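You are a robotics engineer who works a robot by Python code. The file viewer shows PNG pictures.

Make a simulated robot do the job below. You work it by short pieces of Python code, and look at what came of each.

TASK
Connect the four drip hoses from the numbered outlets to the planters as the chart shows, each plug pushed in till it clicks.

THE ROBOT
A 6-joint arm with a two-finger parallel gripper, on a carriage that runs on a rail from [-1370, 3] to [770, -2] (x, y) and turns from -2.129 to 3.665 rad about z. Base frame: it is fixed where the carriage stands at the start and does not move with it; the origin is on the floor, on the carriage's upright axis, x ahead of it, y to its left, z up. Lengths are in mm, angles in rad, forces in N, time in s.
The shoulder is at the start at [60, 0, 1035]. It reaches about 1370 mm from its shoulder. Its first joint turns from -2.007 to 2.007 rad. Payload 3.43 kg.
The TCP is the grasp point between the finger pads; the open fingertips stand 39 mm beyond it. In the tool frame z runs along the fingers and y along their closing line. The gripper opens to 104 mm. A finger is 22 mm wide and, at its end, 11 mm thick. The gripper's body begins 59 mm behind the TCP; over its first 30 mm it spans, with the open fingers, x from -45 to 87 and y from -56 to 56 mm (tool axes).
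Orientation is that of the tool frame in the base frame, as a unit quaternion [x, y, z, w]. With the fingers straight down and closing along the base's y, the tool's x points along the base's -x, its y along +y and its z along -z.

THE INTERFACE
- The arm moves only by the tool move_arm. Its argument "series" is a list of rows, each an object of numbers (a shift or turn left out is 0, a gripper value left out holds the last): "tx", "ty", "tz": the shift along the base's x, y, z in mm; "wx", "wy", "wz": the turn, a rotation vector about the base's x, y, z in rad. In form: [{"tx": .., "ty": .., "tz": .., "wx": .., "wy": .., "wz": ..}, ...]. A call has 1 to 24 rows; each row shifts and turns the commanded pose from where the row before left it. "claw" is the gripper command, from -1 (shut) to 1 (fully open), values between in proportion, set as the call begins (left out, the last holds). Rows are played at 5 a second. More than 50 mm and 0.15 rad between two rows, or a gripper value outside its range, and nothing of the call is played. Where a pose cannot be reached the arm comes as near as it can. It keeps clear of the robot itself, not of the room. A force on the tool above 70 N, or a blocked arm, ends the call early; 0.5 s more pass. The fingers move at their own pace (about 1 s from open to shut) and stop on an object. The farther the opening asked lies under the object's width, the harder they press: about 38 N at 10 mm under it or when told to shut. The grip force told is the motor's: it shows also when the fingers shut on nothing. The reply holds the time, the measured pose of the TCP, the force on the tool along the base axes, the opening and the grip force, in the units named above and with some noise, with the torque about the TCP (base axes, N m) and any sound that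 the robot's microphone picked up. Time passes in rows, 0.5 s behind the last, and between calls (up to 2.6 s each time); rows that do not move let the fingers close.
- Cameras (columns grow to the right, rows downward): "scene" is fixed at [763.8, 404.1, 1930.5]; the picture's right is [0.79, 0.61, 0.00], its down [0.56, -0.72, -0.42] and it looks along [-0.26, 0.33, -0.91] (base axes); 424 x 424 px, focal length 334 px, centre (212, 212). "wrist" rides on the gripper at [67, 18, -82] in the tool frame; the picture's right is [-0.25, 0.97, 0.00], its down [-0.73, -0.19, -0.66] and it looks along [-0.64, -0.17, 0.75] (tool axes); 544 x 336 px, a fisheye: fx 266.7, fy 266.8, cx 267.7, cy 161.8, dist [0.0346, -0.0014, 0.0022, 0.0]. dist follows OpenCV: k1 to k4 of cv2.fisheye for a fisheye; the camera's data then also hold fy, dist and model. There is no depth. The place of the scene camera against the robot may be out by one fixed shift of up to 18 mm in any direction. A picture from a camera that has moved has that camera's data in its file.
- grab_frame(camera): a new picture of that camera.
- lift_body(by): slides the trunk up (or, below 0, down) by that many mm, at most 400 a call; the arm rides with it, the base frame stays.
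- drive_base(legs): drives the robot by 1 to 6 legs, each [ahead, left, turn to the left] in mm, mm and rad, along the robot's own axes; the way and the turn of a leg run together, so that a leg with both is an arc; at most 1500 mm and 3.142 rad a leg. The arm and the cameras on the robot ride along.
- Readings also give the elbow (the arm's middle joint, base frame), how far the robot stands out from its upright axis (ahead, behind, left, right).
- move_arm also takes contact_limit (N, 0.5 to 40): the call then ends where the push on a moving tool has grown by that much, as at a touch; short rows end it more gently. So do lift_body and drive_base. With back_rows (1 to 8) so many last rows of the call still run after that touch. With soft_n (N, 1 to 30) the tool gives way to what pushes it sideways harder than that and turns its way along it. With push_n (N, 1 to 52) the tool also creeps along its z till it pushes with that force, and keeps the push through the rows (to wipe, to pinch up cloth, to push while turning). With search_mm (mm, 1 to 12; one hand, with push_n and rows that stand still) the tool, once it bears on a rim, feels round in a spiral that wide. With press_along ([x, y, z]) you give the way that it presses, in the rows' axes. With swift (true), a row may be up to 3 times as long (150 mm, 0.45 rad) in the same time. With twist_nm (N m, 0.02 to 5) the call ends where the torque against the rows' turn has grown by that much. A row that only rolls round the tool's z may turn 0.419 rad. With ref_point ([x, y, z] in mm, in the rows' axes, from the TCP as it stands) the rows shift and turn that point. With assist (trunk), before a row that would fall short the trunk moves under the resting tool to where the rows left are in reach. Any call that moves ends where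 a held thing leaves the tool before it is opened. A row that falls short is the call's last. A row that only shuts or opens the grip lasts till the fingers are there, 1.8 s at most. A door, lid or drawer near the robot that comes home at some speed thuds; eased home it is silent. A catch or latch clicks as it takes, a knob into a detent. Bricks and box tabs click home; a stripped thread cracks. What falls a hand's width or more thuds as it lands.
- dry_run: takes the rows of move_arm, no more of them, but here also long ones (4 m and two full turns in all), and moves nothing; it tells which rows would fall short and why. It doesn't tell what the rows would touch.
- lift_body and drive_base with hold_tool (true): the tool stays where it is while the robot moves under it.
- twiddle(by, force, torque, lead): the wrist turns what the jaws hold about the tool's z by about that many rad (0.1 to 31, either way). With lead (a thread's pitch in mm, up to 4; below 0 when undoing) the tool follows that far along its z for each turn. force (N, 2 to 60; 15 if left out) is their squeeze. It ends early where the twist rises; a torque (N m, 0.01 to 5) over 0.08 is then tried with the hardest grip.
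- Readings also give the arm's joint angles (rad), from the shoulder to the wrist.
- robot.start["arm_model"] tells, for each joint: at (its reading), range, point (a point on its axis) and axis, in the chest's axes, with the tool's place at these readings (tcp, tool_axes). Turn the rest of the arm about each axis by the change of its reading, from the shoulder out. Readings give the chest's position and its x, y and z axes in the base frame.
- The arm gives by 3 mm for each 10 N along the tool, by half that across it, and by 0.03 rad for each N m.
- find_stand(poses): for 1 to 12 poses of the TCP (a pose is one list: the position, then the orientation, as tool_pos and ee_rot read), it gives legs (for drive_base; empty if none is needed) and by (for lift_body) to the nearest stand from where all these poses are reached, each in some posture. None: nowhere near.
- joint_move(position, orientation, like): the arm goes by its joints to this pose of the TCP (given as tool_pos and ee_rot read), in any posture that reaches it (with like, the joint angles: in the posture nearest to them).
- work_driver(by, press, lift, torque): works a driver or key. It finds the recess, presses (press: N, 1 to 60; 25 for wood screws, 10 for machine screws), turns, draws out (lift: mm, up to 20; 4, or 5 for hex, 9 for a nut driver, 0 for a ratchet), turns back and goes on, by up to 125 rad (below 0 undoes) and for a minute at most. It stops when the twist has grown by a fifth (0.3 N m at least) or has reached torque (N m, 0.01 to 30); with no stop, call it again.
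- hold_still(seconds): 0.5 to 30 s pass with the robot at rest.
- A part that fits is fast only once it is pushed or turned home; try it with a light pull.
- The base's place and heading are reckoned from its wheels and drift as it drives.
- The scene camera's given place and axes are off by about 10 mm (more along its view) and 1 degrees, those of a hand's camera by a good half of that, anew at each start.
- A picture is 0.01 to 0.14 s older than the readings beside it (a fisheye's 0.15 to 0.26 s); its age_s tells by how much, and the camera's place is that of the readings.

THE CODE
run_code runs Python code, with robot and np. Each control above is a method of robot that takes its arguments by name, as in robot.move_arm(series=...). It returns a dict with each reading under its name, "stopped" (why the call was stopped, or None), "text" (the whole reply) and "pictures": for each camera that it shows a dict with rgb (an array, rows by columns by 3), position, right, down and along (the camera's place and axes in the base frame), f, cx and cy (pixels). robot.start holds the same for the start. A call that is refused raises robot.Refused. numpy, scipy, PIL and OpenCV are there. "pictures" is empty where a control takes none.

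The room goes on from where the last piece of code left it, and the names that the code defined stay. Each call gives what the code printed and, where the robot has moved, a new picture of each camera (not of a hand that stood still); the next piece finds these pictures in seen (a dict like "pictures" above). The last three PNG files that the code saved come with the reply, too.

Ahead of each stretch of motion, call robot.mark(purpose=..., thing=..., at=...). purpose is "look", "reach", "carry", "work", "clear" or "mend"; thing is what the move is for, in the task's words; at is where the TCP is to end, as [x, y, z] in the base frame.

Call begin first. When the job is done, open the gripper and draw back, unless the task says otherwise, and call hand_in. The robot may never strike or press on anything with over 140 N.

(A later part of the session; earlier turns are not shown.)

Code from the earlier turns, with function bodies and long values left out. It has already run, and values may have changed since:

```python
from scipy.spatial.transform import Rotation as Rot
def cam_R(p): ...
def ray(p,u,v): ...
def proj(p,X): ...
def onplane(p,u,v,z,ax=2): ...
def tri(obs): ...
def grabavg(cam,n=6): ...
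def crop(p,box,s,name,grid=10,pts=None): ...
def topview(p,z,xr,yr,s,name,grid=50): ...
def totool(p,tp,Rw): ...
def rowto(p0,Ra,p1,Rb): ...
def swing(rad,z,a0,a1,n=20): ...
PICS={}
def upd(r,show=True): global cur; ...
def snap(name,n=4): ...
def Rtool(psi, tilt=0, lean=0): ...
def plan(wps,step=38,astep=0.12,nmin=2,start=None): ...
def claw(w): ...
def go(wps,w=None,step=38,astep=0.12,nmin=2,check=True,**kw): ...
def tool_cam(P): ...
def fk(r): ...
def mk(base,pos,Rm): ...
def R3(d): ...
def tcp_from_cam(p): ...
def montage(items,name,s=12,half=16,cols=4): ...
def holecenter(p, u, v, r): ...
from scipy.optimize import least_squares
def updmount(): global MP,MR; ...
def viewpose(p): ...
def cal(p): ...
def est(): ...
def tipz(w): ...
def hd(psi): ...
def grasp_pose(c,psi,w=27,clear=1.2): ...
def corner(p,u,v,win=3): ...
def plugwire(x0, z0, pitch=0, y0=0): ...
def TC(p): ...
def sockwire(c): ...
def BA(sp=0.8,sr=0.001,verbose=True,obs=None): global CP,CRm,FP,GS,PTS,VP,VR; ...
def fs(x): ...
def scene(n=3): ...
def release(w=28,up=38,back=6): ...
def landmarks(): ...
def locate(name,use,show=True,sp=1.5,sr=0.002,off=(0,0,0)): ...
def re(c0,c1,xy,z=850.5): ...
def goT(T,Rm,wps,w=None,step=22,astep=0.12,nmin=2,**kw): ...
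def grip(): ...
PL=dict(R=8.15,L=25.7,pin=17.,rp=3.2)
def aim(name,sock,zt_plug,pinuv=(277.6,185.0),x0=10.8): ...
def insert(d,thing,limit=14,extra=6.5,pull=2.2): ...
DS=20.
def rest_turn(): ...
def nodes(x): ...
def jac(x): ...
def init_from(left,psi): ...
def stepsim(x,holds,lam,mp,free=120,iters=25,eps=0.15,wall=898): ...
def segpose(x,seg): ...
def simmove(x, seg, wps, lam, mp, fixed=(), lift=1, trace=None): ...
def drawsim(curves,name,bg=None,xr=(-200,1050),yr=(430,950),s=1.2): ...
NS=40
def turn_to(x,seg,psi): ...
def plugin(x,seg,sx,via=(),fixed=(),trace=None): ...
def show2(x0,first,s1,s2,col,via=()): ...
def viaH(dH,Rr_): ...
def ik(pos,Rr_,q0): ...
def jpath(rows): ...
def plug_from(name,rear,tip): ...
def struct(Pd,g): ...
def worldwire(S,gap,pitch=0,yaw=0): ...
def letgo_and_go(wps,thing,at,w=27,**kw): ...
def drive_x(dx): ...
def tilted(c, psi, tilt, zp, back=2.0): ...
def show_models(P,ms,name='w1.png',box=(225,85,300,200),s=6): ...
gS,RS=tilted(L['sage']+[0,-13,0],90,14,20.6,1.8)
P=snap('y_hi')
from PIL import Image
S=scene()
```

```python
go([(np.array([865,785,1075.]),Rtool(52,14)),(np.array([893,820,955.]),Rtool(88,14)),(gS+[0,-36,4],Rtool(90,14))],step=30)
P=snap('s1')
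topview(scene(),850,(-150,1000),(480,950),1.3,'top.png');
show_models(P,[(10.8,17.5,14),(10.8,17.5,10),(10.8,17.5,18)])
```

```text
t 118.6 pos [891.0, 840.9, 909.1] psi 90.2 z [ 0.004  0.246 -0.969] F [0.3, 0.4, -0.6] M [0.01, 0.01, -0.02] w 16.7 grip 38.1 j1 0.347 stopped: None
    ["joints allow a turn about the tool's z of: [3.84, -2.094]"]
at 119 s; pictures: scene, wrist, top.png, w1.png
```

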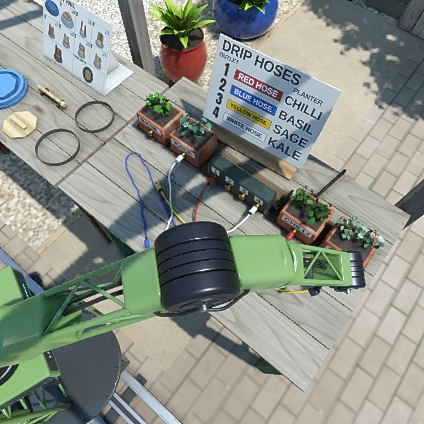

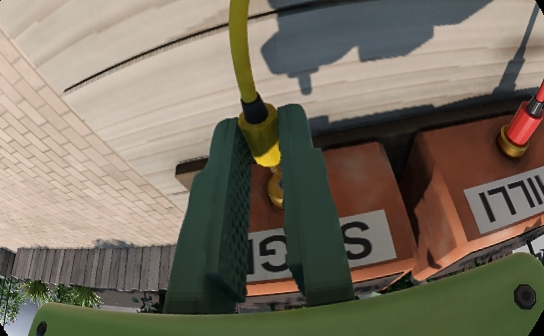

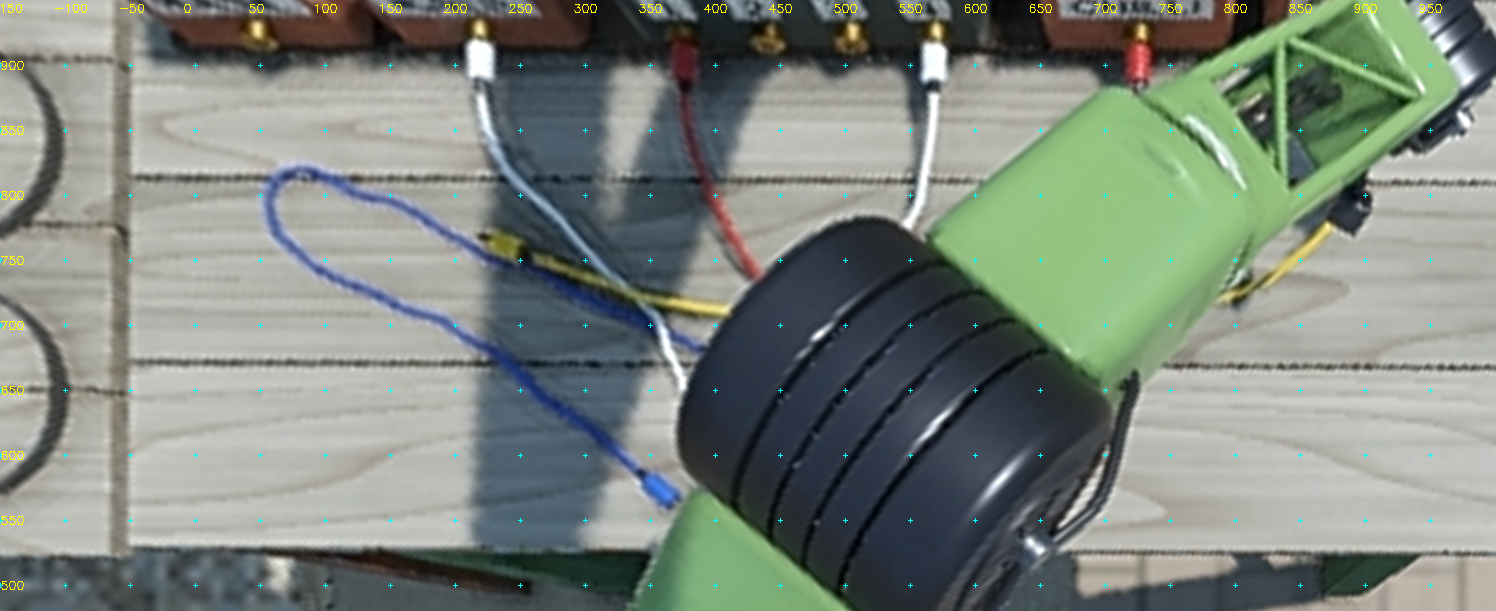

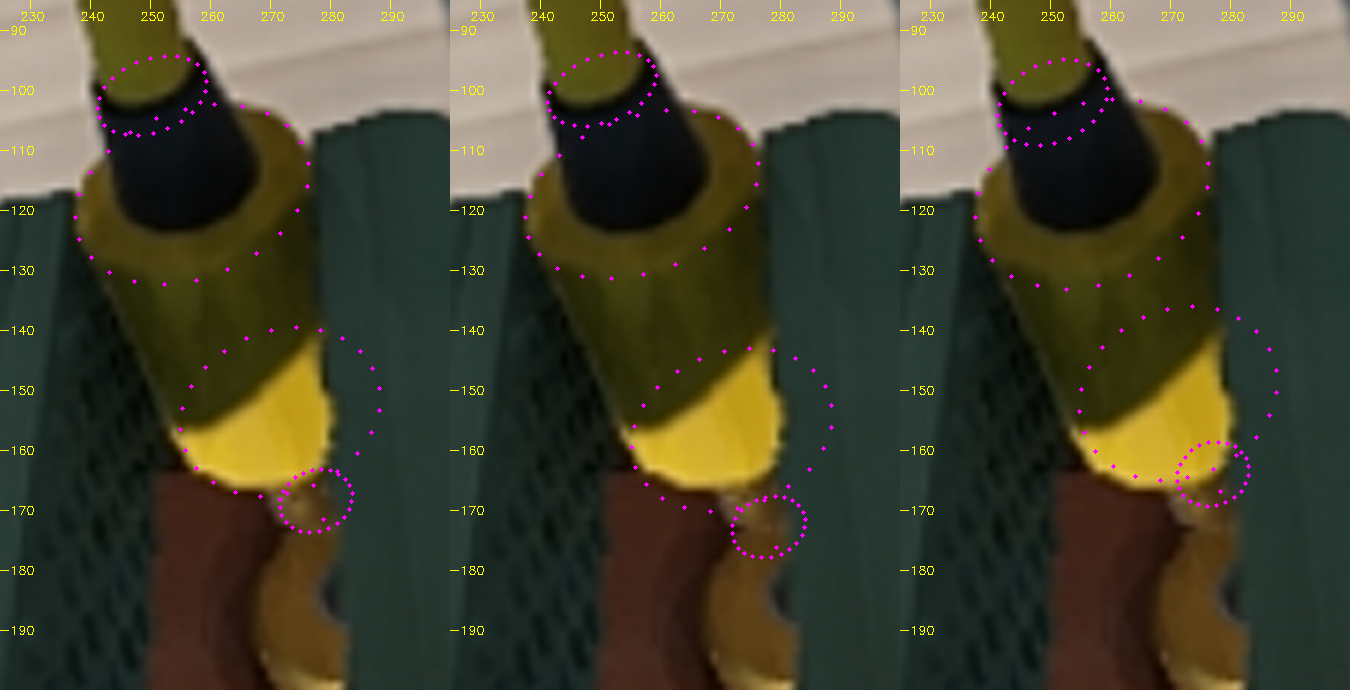

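```python
L=landmarks(); P=PICS['s1']; c0=cal(P)
for n in ['Sbm','Stm','Sbp','Stp','sage','Cbp','Ctp','Cbm']:
    print(n,L[n].round(1),proj(c0,L[n])[0].round(1))
crop(P,(200,130,544,300),4,'w2.png',grid=20,pts=np.vstack([proj(c0,[L[n] for n in ['Sbm','Stm','Sbp','Stp','sage','Cbp','Ctp','Cbm']]),proj(c0,sockwire(L['sage']))]));
S=scene(6); topview(S,850,(150,450),(640,860),4,'top.png');
```

```text
Sbm [838.  909.8 909.2] [380.2 210.1]
Stm [838.  909.7 939.2] [392.9 258.6]
Sbp [948.4 909.6 909.2] [205.1 238.7]
Stp [948.3 909.6 939.1] [204.2 284.6]
sage [893.2 898.  886.1] [282.2 184.8]
Cbp [782.8 909.9 909.2] [460.3 190.8]
Ctp [782.8 910.1 939.2] [477.4 235. ]
Cbm [672.4 910.2 909.1] [566.9 158. ]
at 119 s; pictures: w2.png, top.png
```

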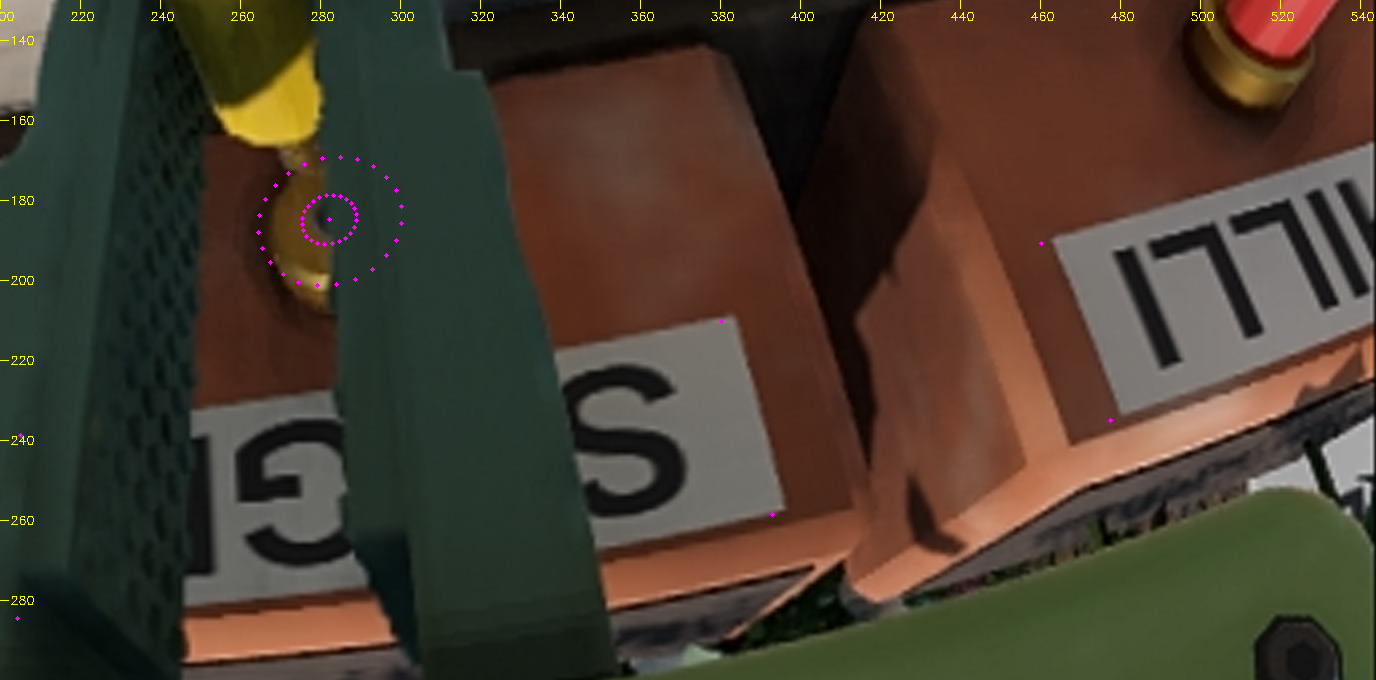

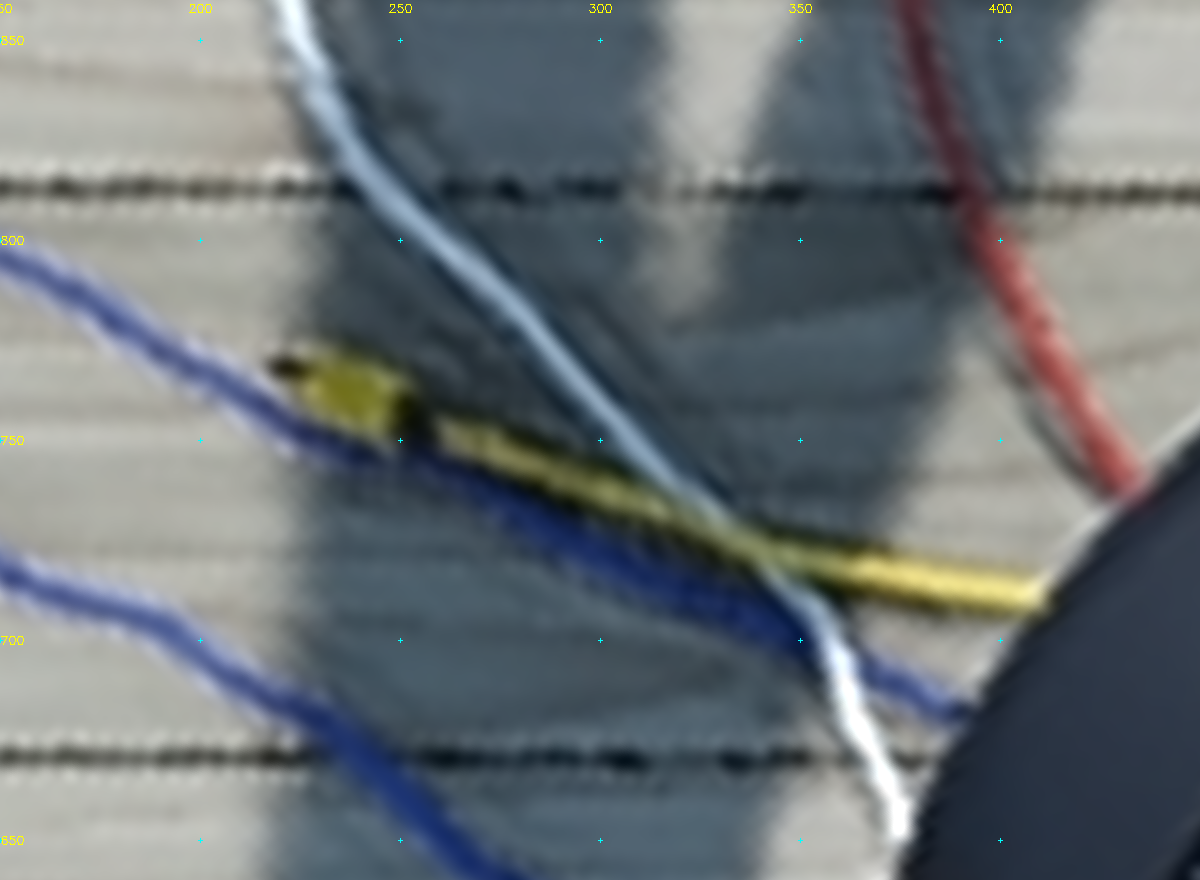

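```python
locate('s1',[('Sbm',(383.7,208.8)),('Stm',(396,257.3)),('Cbp',(463.2,189.2)),('Ctp',(479.8,233.7))])
P=PICS['s1']
for zt in (25,27,29):
    tipc=onplane(TC(P),276.3,168.3,zt); tw=P['T']+P['R']@tipc
    print(zt,tipc.round(1),tw.round(1),(L['sage']-tw).round(1))
a=P['R']@np.array([-np.cos(np.radians(14)),0,np.sin(np.radians(14))]); print(a)
crop(P,(240,120,320,220),9,'w1.png',grid=10,pts=np.vstack([proj(TC(P),plugwire(10.8,17.5,np.radians(14))[0]),proj(P['cal'],sockwire(L['sage']))]));
print(plugwire(10.8,17.5,np.radians(14))[1], PL)
```

```text
TCP [892.7 842.7 908.6] vs readings [ 1.3  2.3 -0.7] sd [0.31 0.77 0.3 ] rot deg [-0.   -0.05 -0.01] res {'Sbm': (-0.4, 0.4), 'Stm': (0.2, 0.1), 'Cbp': (0.9, 0.3), 'Ctp': (-0.6, -1.5)}
25 [-25.5  -0.3  25. ] [892.9 873.5 890.7] [ 0.3 24.5 -4.6]
27 [-27.3  -0.6  27. ] [893.2 875.7 889.2] [-0.  22.2 -3.1]
29 [-29.1  -1.   29. ] [893.6 878.  887.7] [-0.4 20.  -1.6]
[-0.00418369  0.999982    0.00430018]
[-30.63162751   0.          27.83006494] {'R': 8.15, 'L': 25.7, 'pin': 17.0, 'rp': 3.2}
at 119 s; pictures: m.png, w1.png
```

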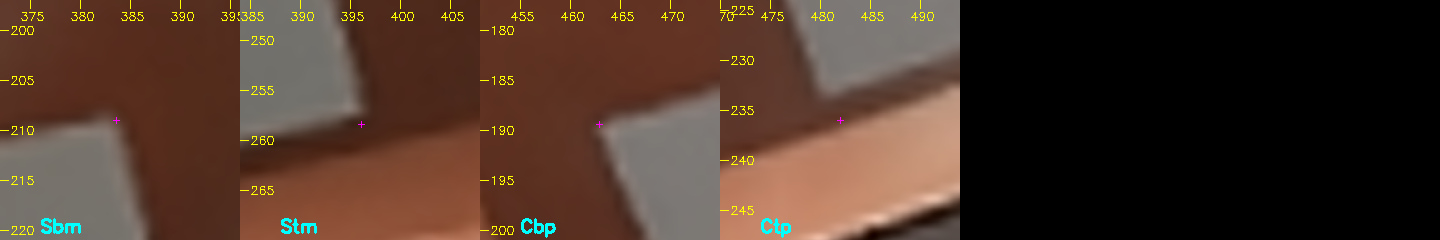

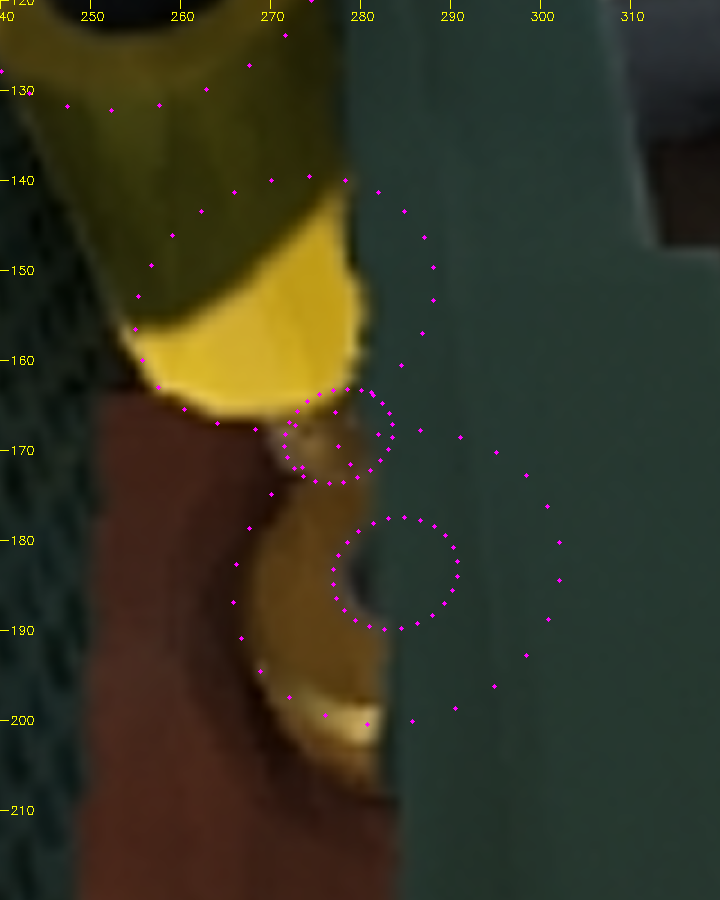

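```python
r=upd(robot.move_arm(series=[dict(tx=-0.3,ty=4,tz=-1.4),dict(tx=-0.4,ty=5,tz=-1.3),dict(tx=-0.1,ty=3,tz=-0.4)]))
P=snap('s2'); c0=cal(P)
crop(P,(360,150,520,270),8,'w2.png',grid=10,pts=proj(c0,[L[n] for n in ['Sbm','Stm','Cbp','Ctp']]));
print(proj(c0,[L[n] for n in ['Sbm','Stm','Cbp','Ctp']]))
crop(P,(240,120,320,220),9,'w1.png',grid=10,pts=np.vstack([proj(TC(P),plugwire(10.8,17.5,np.radians(14))[0]),proj(c0,sockwire(L['sage']))]));
```

```text
t 120.0 pos [892.4, 855.1, 905.8] psi 90.2 z [ 0.004  0.246 -0.969] F [-0.5, -0.2, 0.1] M [0.03, 0.0, -0.07] w 16.7 grip 38.5 j1 0.339 stopped: None
    ["joints allow a turn about the tool's z of: [3.84, -2.094]"]
[[387.50159653 205.45190646]
 [402.09925472 258.40557073]
 [472.62874424 184.58043665]
 [492.02534849 232.16228951]]
at 120 s; pictures: scene, wrist, w2.png, w1.png
```

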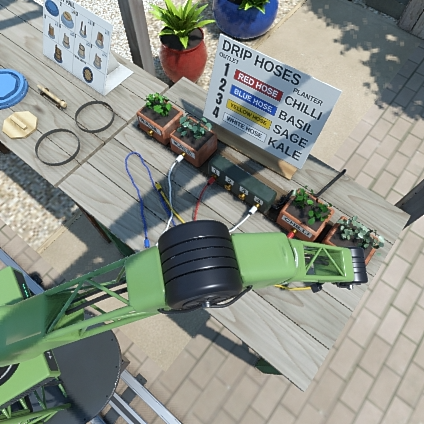

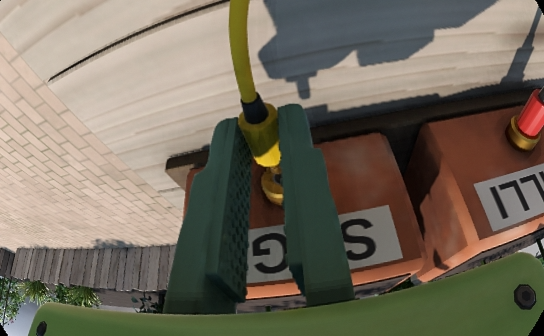

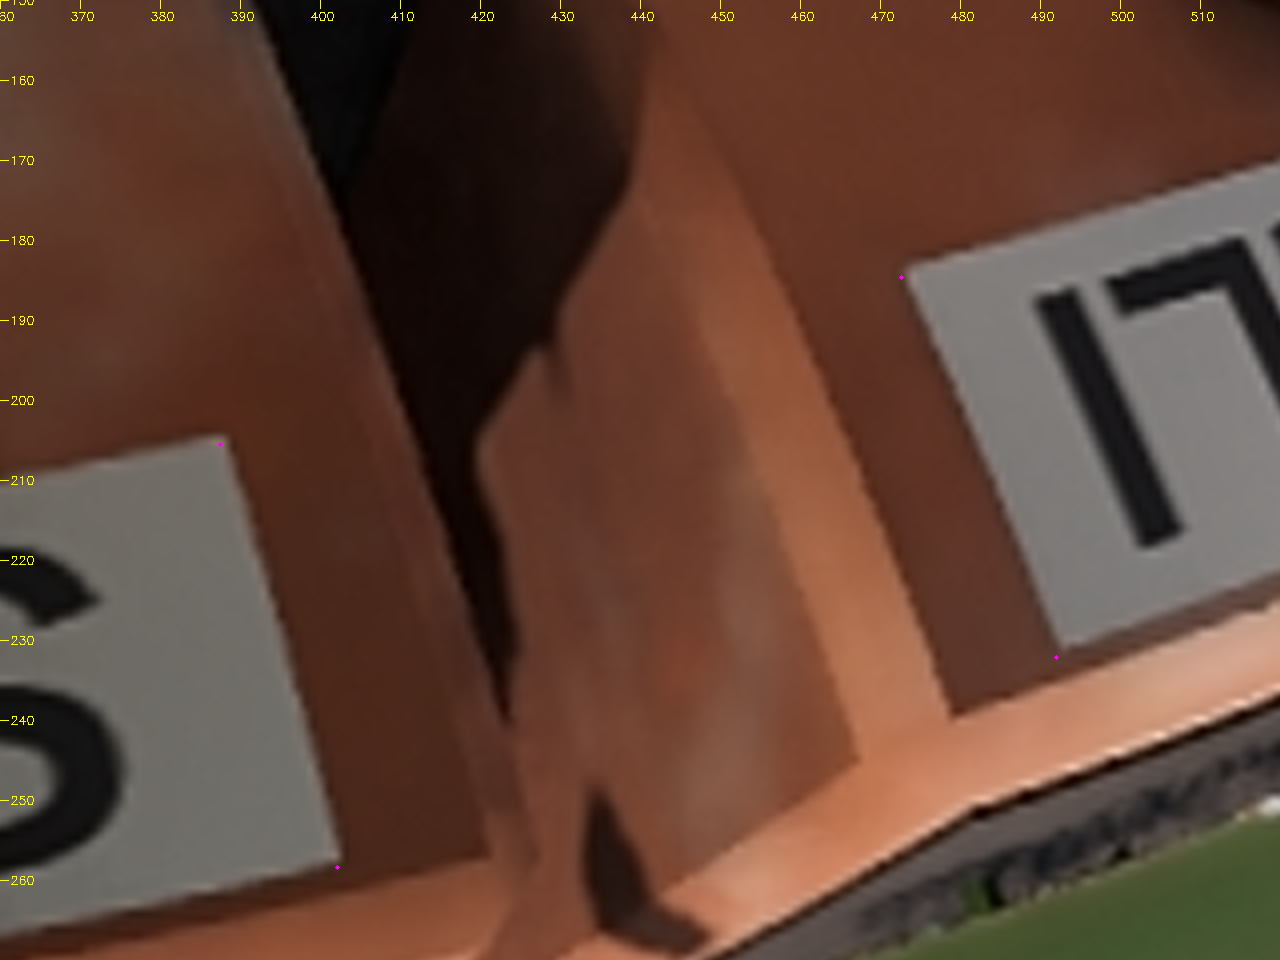

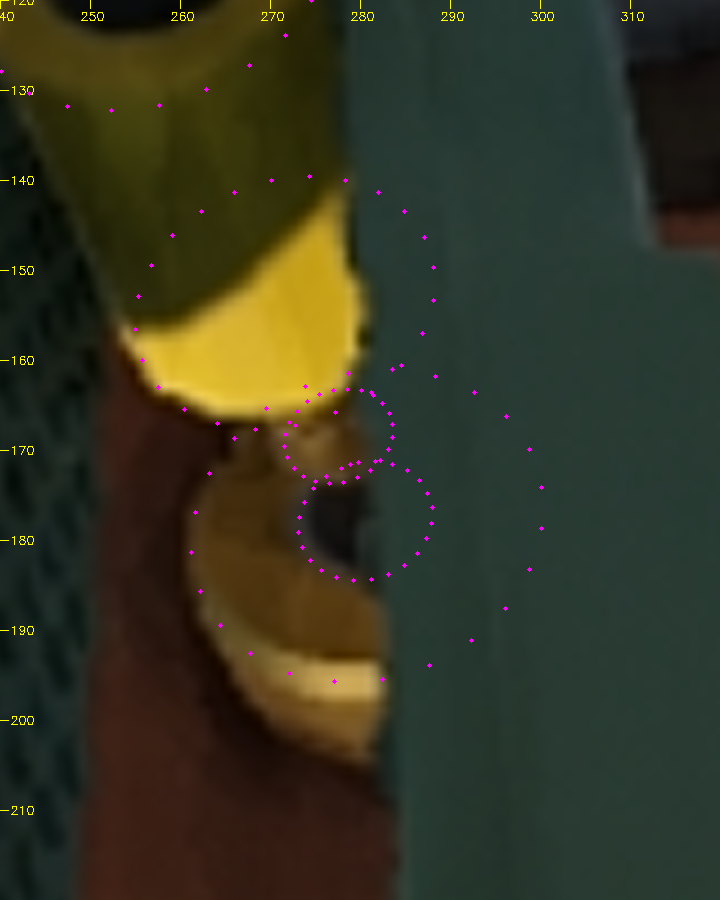

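```python
def locate2(name,obs,sp=1.5,sr=0.002):
    P=PICS[name]; L=landmarks(); t,Rm=viewpose(P)
    def camx(x):
        R2=Rot.from_rotvec(x[3:]).as_matrix()@Rm; return mk(P,t+x[:3]+R2@CP,R2@CRm),R2
    def f(x): return np.r_[(proj(camx(x)[0],[L[n] for n in obs])-list(obs.values())).ravel()/0.4,x[:3]/sp,x[3:]/sr]
    s=least_squares(f,np.zeros(6)); P['cal'],R2=camx(s.x); P['T']=t+s.x[:3]; P['R']=R2
    print('TCP',P['T'].round(1),'vs readings',s.x[:3].round(1),'res',(s.fun[:2*len(obs)]*0.4).round(1))
locate2('s2',{'Sbm':(388.3,204.3),'Stm':(402.8,257.3),'Cbp':(473.0,183.1),'Ctp':(492.8,231.2),'sage':(280.9,177.0)})
P=PICS['s2']
for zt in (26,27,28):
    tipc=onplane(TC(P),276.3,168.3,zt); tw=P['T']+P['R']@tipc
    hole=onplane(P['cal'],280.9,177.0,L['sage'][1],ax=1)
    print(zt,tipc.round(1),tw.round(1),(hole-tw).round(1))
```

```text
TCP [893.1 854.6 906.3] vs readings [0.4 0.4 0.3] res [-0.2  0.1  0.1  0.   0.2  0.3 -0.1 -0.2  0.  -0.2]
26 [-26.4  -0.4  26. ] [893.5 886.6 887.6] [-0.3 11.4 -1.3]
27 [-27.3  -0.6  27. ] [893.7 887.7 886.8] [-0.4 10.2 -0.6]
28 [-28.2  -0.8  28. ] [893.8 888.9 886.1] [-0.6  9.1  0.2]
at 120 s; pictures: none, as the robot has not moved
```

```python
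r=insert(np.array([-0.3,10.2,-0.5]),'yellow hose plug into sage planter',limit=15)
P=snap('s3')
crop(P,(220,85,320,225),6,'w1.png',grid=10,pts=np.vstack([proj(TC(P),plugwire(10.8,17.5,np.radians(14))[0]),proj(cal(P),sockwire(L['sage']))]));
```

```text
expect y 878.432706636916
t 123.7 pos [892.2, 878.1, 906.7] psi 90.2 z [ 0.001  0.24  -0.971] F [3.0, 2.8, -2.9] M [-0.08, -0.07, -0.14] w 16.7 grip 37.6 j1 0.321 stopped: None
    ['mean force: [3.27, 1.4, -2.21]', "joints allow a turn about the tool's z of: [3.84, -2.094]", 'a touch in row 11; it went on from row 12', 'heard: snap']
at 124 s; pictures: scene, wrist, w1.png
```

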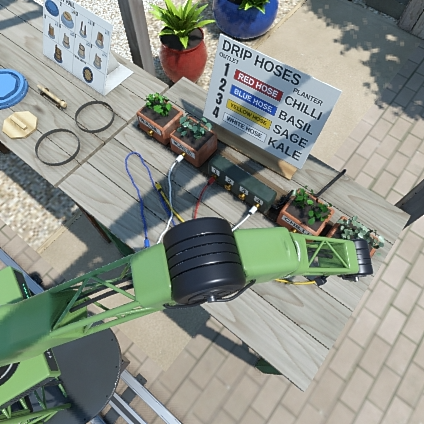

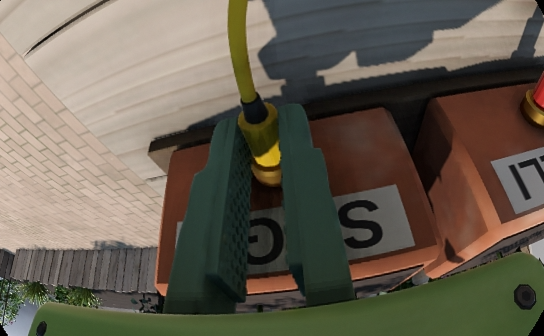

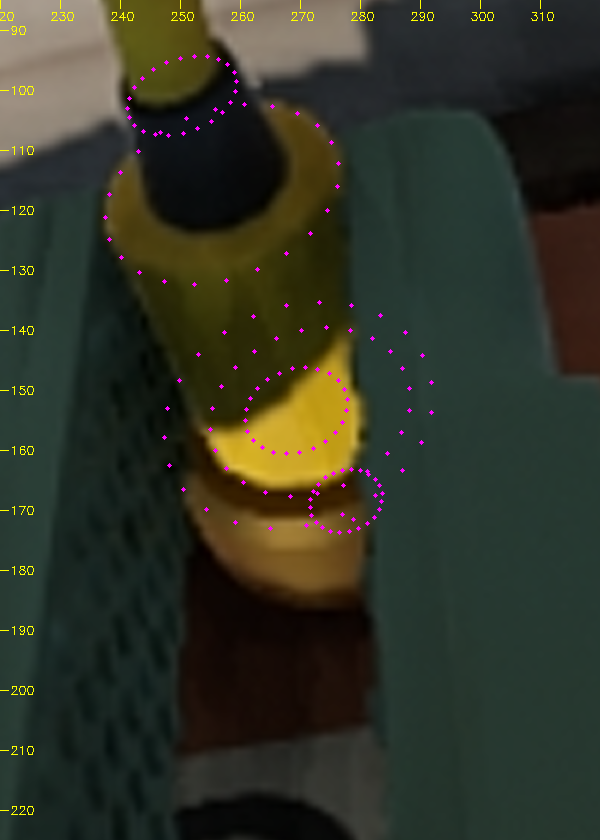

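```python
r=letgo_and_go([(np.array([835,815,985.]),Rtool(105,8)),(np.array([537,765,950.]),Rtool(162,0))],'free yellow hose plug',[240,763,867],w=30,step=36,astep=0.13)
P=snap('y_pass'); Image.fromarray(np.uint8(np.clip(P['rgb'],0,255))).resize((1088,672),Image.LANCZOS).save('w.png')
topview(scene(),850,(-150,1000),(480,950),1.3,'top.png');
```

```text
t 127.8 pos [538.2, 763.5, 950.3] psi 162.1 z [-0.    -0.002 -1.   ] F [-1.0, 0.8, 0.4] M [-0.06, 0.01, 0.04] w 29.7 grip 0.1 j1 0.0 stopped: None
    ["joints allow a turn about the tool's z of: [4.538, -1.396]"]
at 128 s; pictures: scene, wrist, w.png, top.png
```

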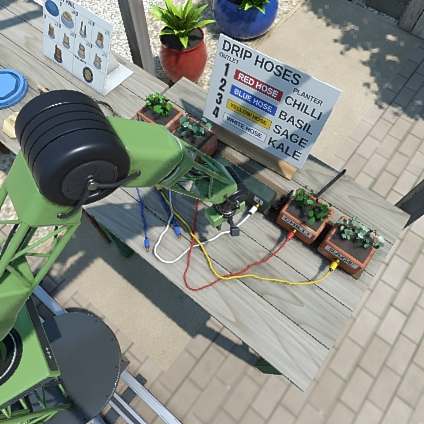

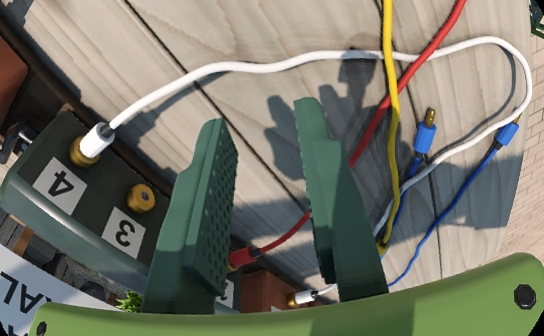

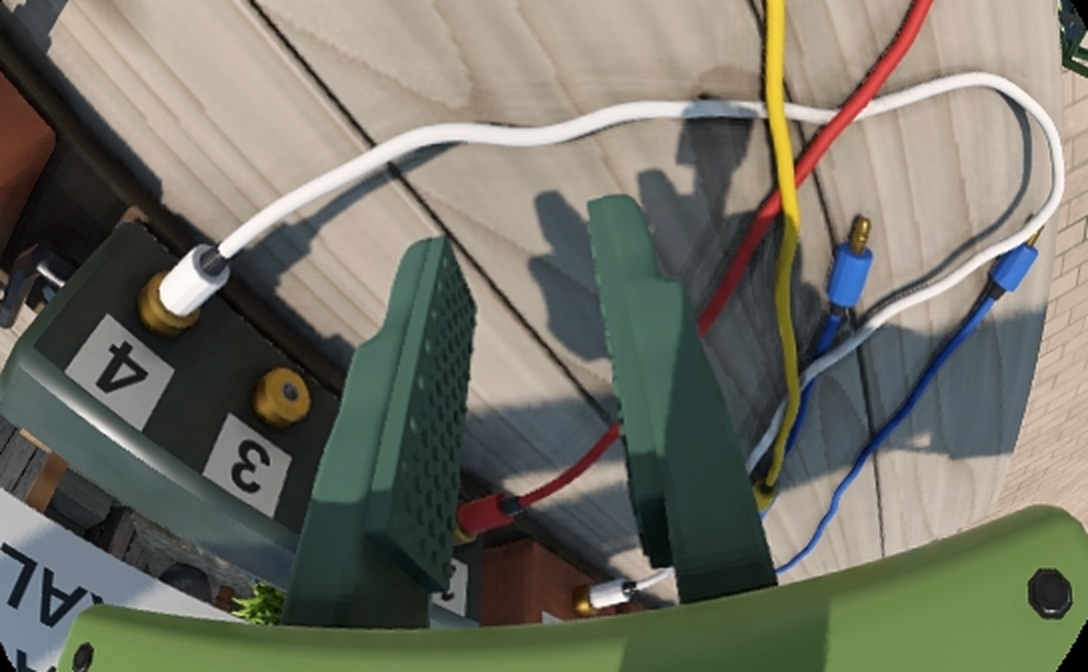

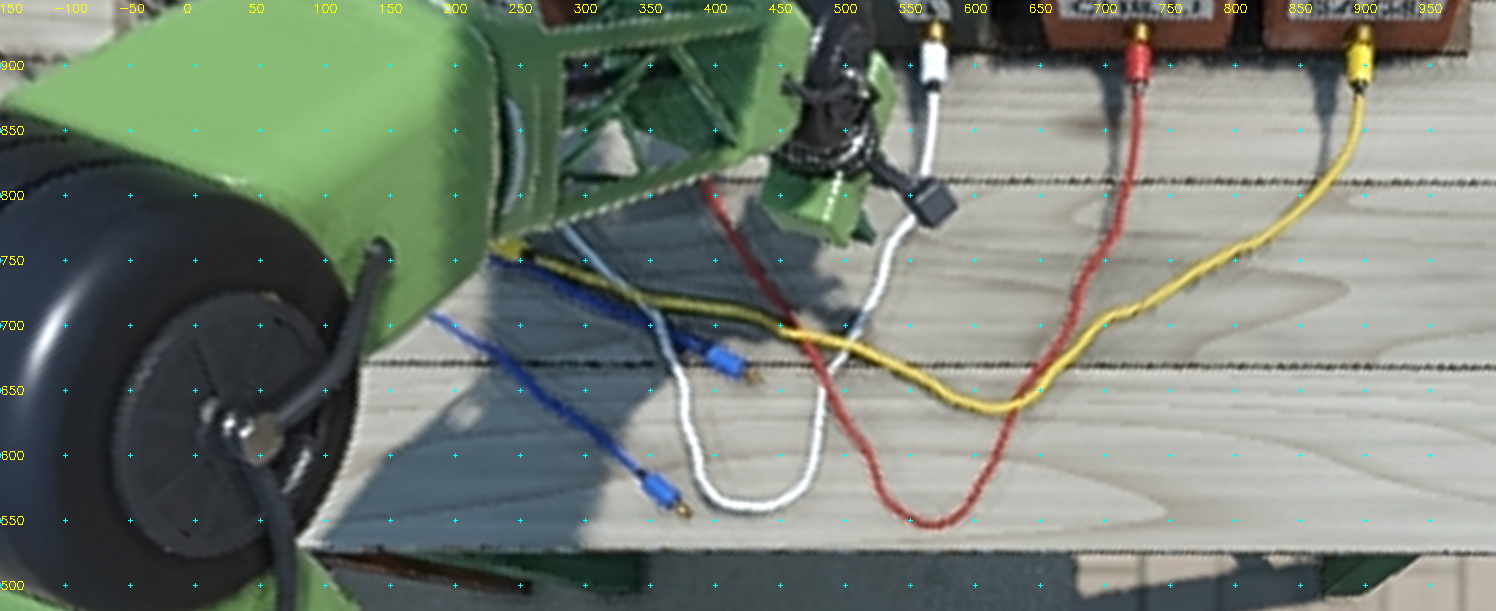

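```python
drive_x(-290)
P=snap('y1a'); Image.fromarray(np.uint8(np.clip(P['rgb'],0,255))).resize((1088,672),Image.LANCZOS).save('w.png')
topview(cal(P),850.4,(190,310),(715,805),10,'ta.png',grid=10);
```

```text
t 130.1 pos [237.4, 766.1, 950.7] psi 162.1 z [-0.003 -0.004 -1.   ] F [-0.5, 0.4, -1.2] M [0.01, 0.0, 0.01] w 29.7 grip 0.0 j1 0.0 stopped: None
[-41.2, 4.9, 1.225]
at 130 s; pictures: scene, wrist, w.png, ta.png
```

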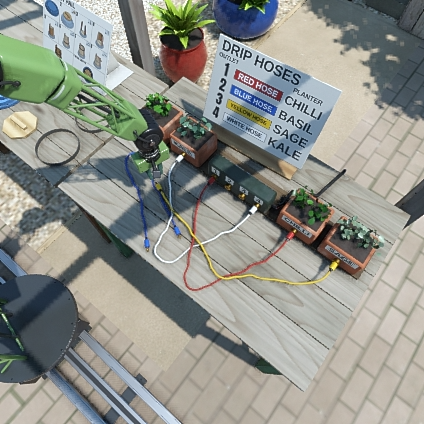

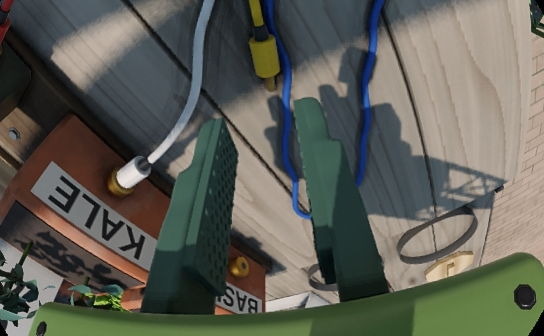

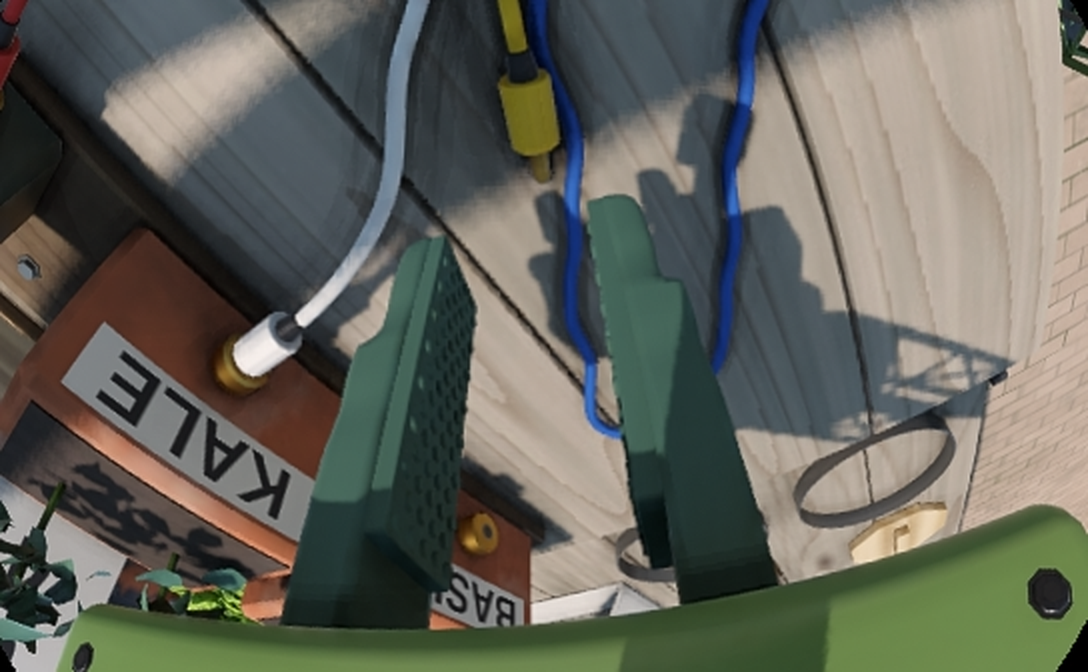

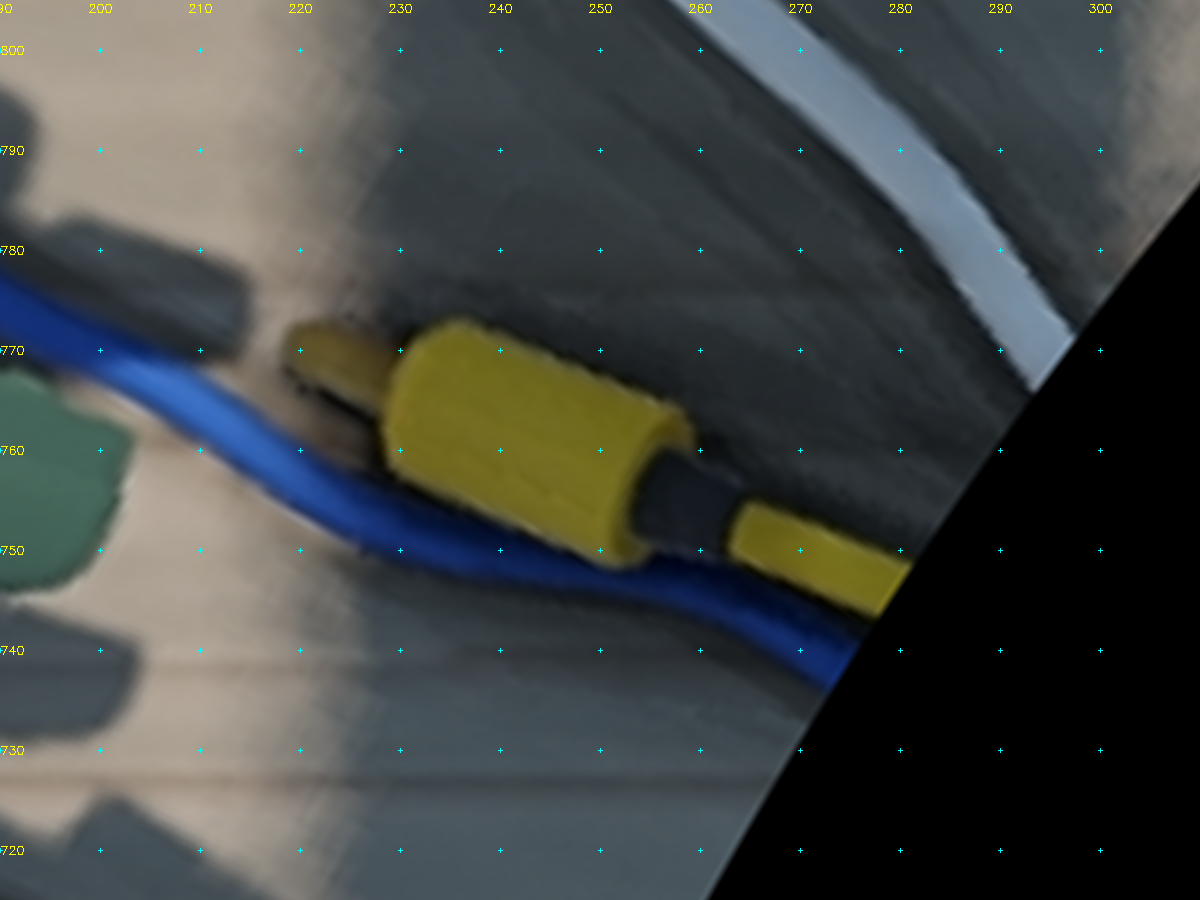

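```python
P=PICS['y1a']; c0=cal(P); L=landmarks()
print({n:proj(c0,L[n])[0].round(1) for n in ['Kbp','Ktp','basil','Bbm','Kbm']})
locate('y1a',['Kbp','Ktp','basil','Bbm'])
def wplug(c,psi,pitch):
    a=np.array([np.cos(np.radians(psi))*np.cos(np.radians(pitch)),np.sin(np.radians(psi))*np.cos(np.radians(pitch)),-np.sin(np.radians(pitch))])
    e1=hd(psi+90); e2=np.cross(a,e1); o=np.array(c)-a*PL['L']/2
    th=np.linspace(0,2*np.pi,24,endpoint=False); ring=lambda s,r:o+a*s+r*(np.outer(np.cos(th),e1)+np.outer(np.sin(th),e2))
    return np.vstack([ring(0,PL['R']),ring(PL['L'],PL['R']),ring(PL['L']+PL['pin']-PL['rp'],PL['rp']),[o+a*(PL['L']+PL['pin'])],ring(-10,3.6)])
c,psi=plug_from('y1a',(255,756.3),(218.3,770.3))
ims=[crop(P,(235,10,300,105),7,None,pts=proj(P['cal'],wplug(c+[dx,0,dz],psi,pt))) for dx,dz,pt in [(0,0,0),(0.8,1.8,8),(1.5,3.5,16)]]
Image.fromarray(np.hstack(ims)).save('w1.png')
```

```text
{'Kbp': array([ 50.5, 160.1]), 'Ktp': array([ 28.5, 190.7]), 'basil': array([244.1, 265.5]), 'Bbm': array([262.3, 300. ]), 'Kbm': array([157.7, 240.8])}
TCP [238.1 766.2 951.3] vs readings [0.6 0.3 0.2] sd [0.34 0.81 0.52] rot deg [-0.02 -0.11 -0.02] res {'Kbp': (0.0, -0.2), 'Ktp': (-0.2, 0.2), 'basil': (1.4, 0.4), 'Bbm': (-1.2, -1.1)}
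centre [245.  760.7 850.4] psi 159.1 len 39.3
at 130 s; pictures: m.png, w1.png
```

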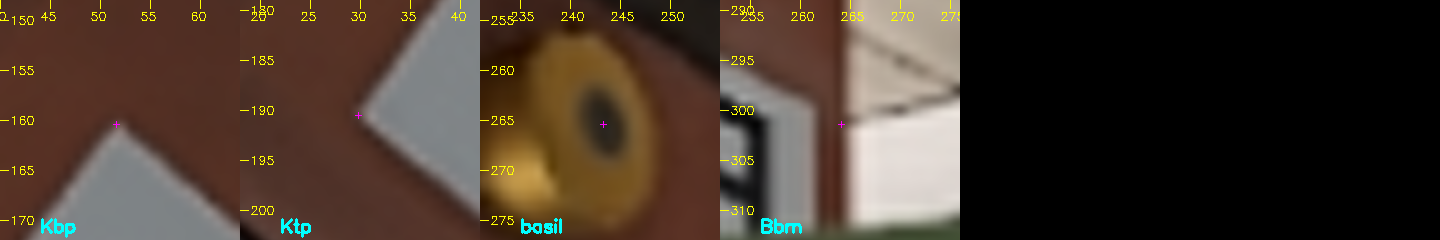

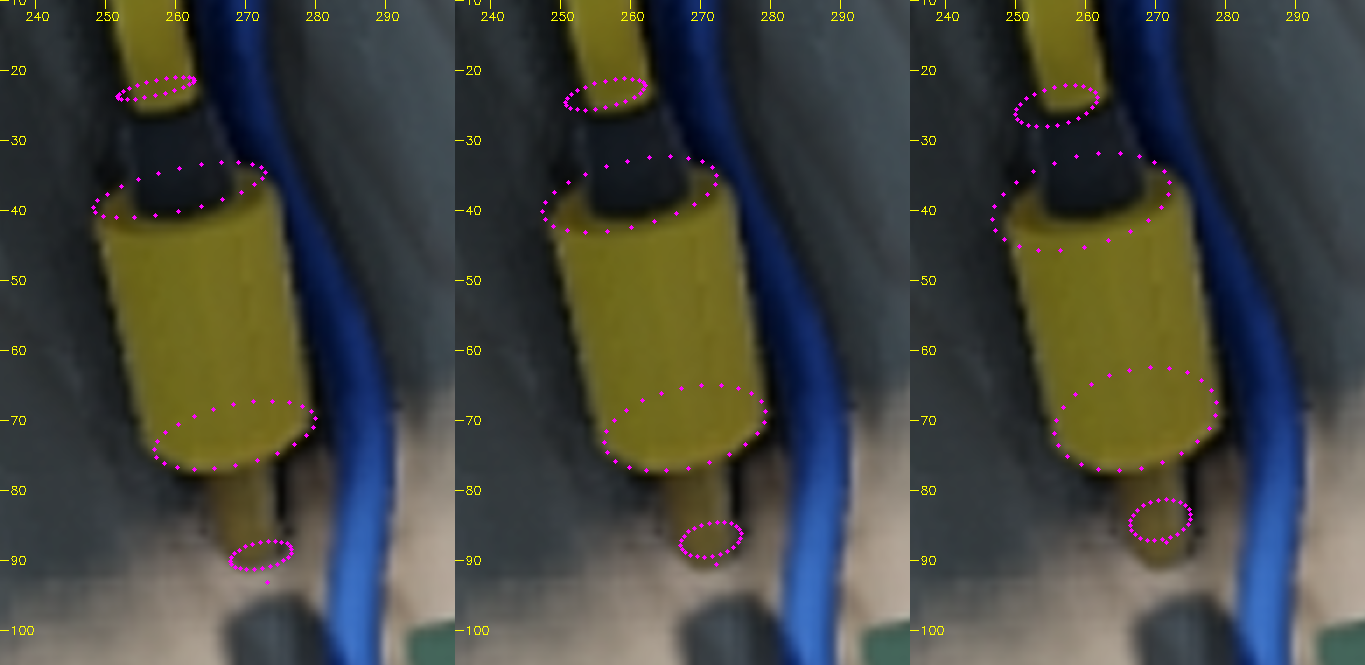

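```python
cY=np.array([245.6,760.6,852.2]); psiY=157.5
RY=Rtool(psiY,0,10); gY=cY-RY.apply([-2,0,17.4]); zY=RY.as_matrix()[:,2]
print(gY,zY)
robot.mark(purpose='reach',thing='free yellow hose plug',at=[float(v) for v in gY])
P=PICS['y1a']
goT(P['T'],P['R'],[(gY-zY*30,RY)],w=24,step=18)
P=snap('y1b'); c0=cal(P)
ims=[crop(P,(225,20,310,150),5,None,pts=proj(c0,wplug(cY+[0,0,dz],psiY,pt))) for dz,pt in [(-1.8,0),(0,8),(1.7,16)]]
Image.fromarray(np.hstack(ims)).save('w1.png')
topview(c0,852,(200,290),(725,800),10,'ta.png',grid=10);
```

```text
[248.60402875 762.62611509 869.3356549 ] [-0.06645228 -0.16043    -0.98480775]
t 131.5 pos [249.6, 765.8, 899.8] psi 157.8 z [-0.064 -0.158 -0.985] F [-1.0, -0.4, 0.0] M [-0.02, 0.01, 0.0] w 24.3 grip 0.2 j1 0.016 stopped: None
    ["joints allow a turn about the tool's z of: [4.538, -1.396]"]
at 132 s; pictures: scene, wrist, w1.png, ta.png
```

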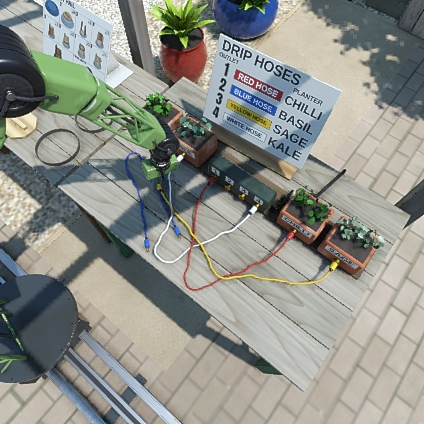

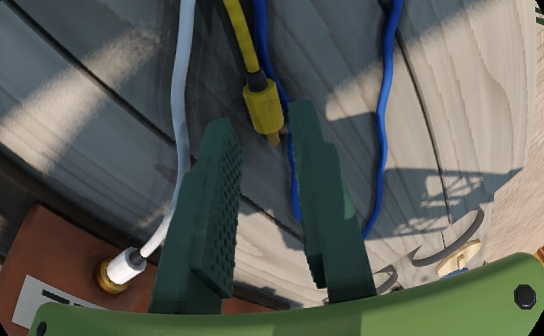

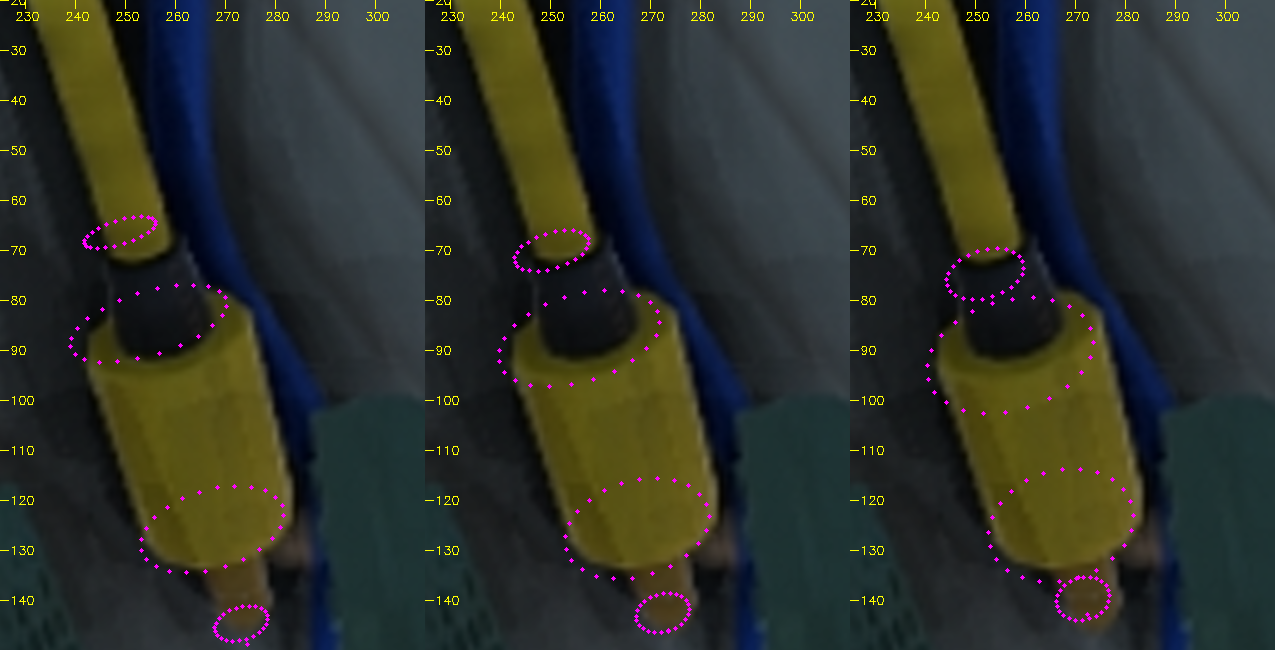

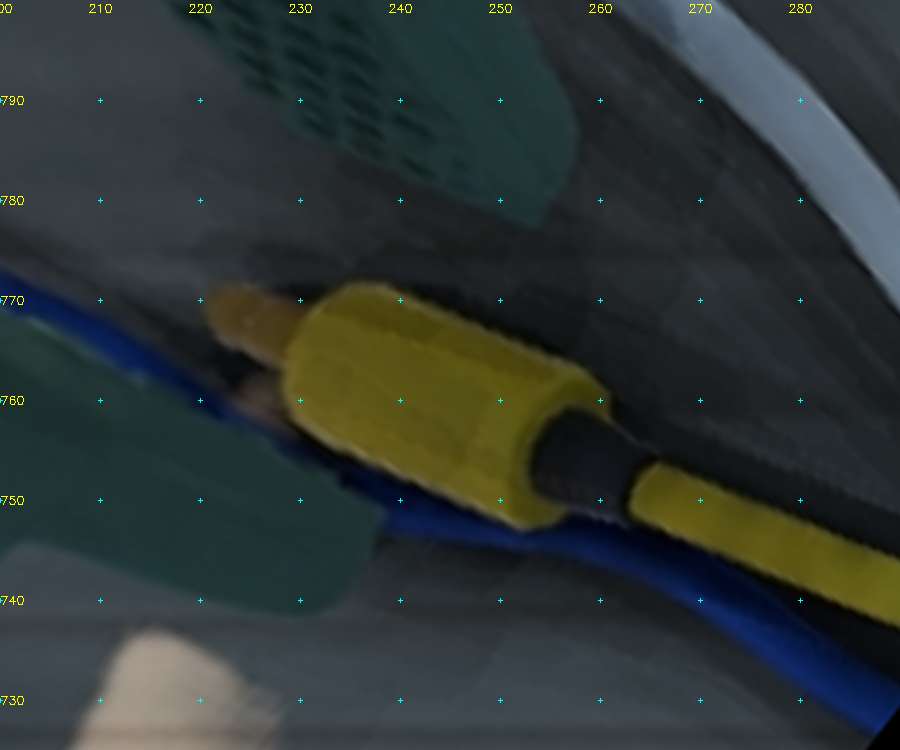

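```python
cY=np.array([245.7,759.6,851.7]); psiY=157.8
RY=Rtool(psiY,0,10); gY=cY-RY.apply([-2,0,17.6])
T,Rm=viewpose(P); print(T,gY)
r=goT(T,Rm,[(gY-zY*15,RY),(gY,RY)],step=8,contact_limit=5)
P=snap('y1c'); c0=cal(P)
show_models(P,[(10.8,16.2,6),(10.8,18,6)],box=(215,75,315,200),s=6)
```

```text
[249.51796463 766.04496614 898.82457602] [248.70650118 761.67397145 869.03261645]
t 133.4 pos [249.5, 763.0, 869.0] psi 157.9 z [-0.072 -0.163 -0.984] F [-0.8, 0.5, -0.1] M [0.02, 0.01, 0.01] w 24.3 grip 0.2 j1 0.019 stopped: None
    ["joints allow a turn about the tool's z of: [4.538, -1.396]"]
at 133 s; pictures: scene, wrist, w1.png
```

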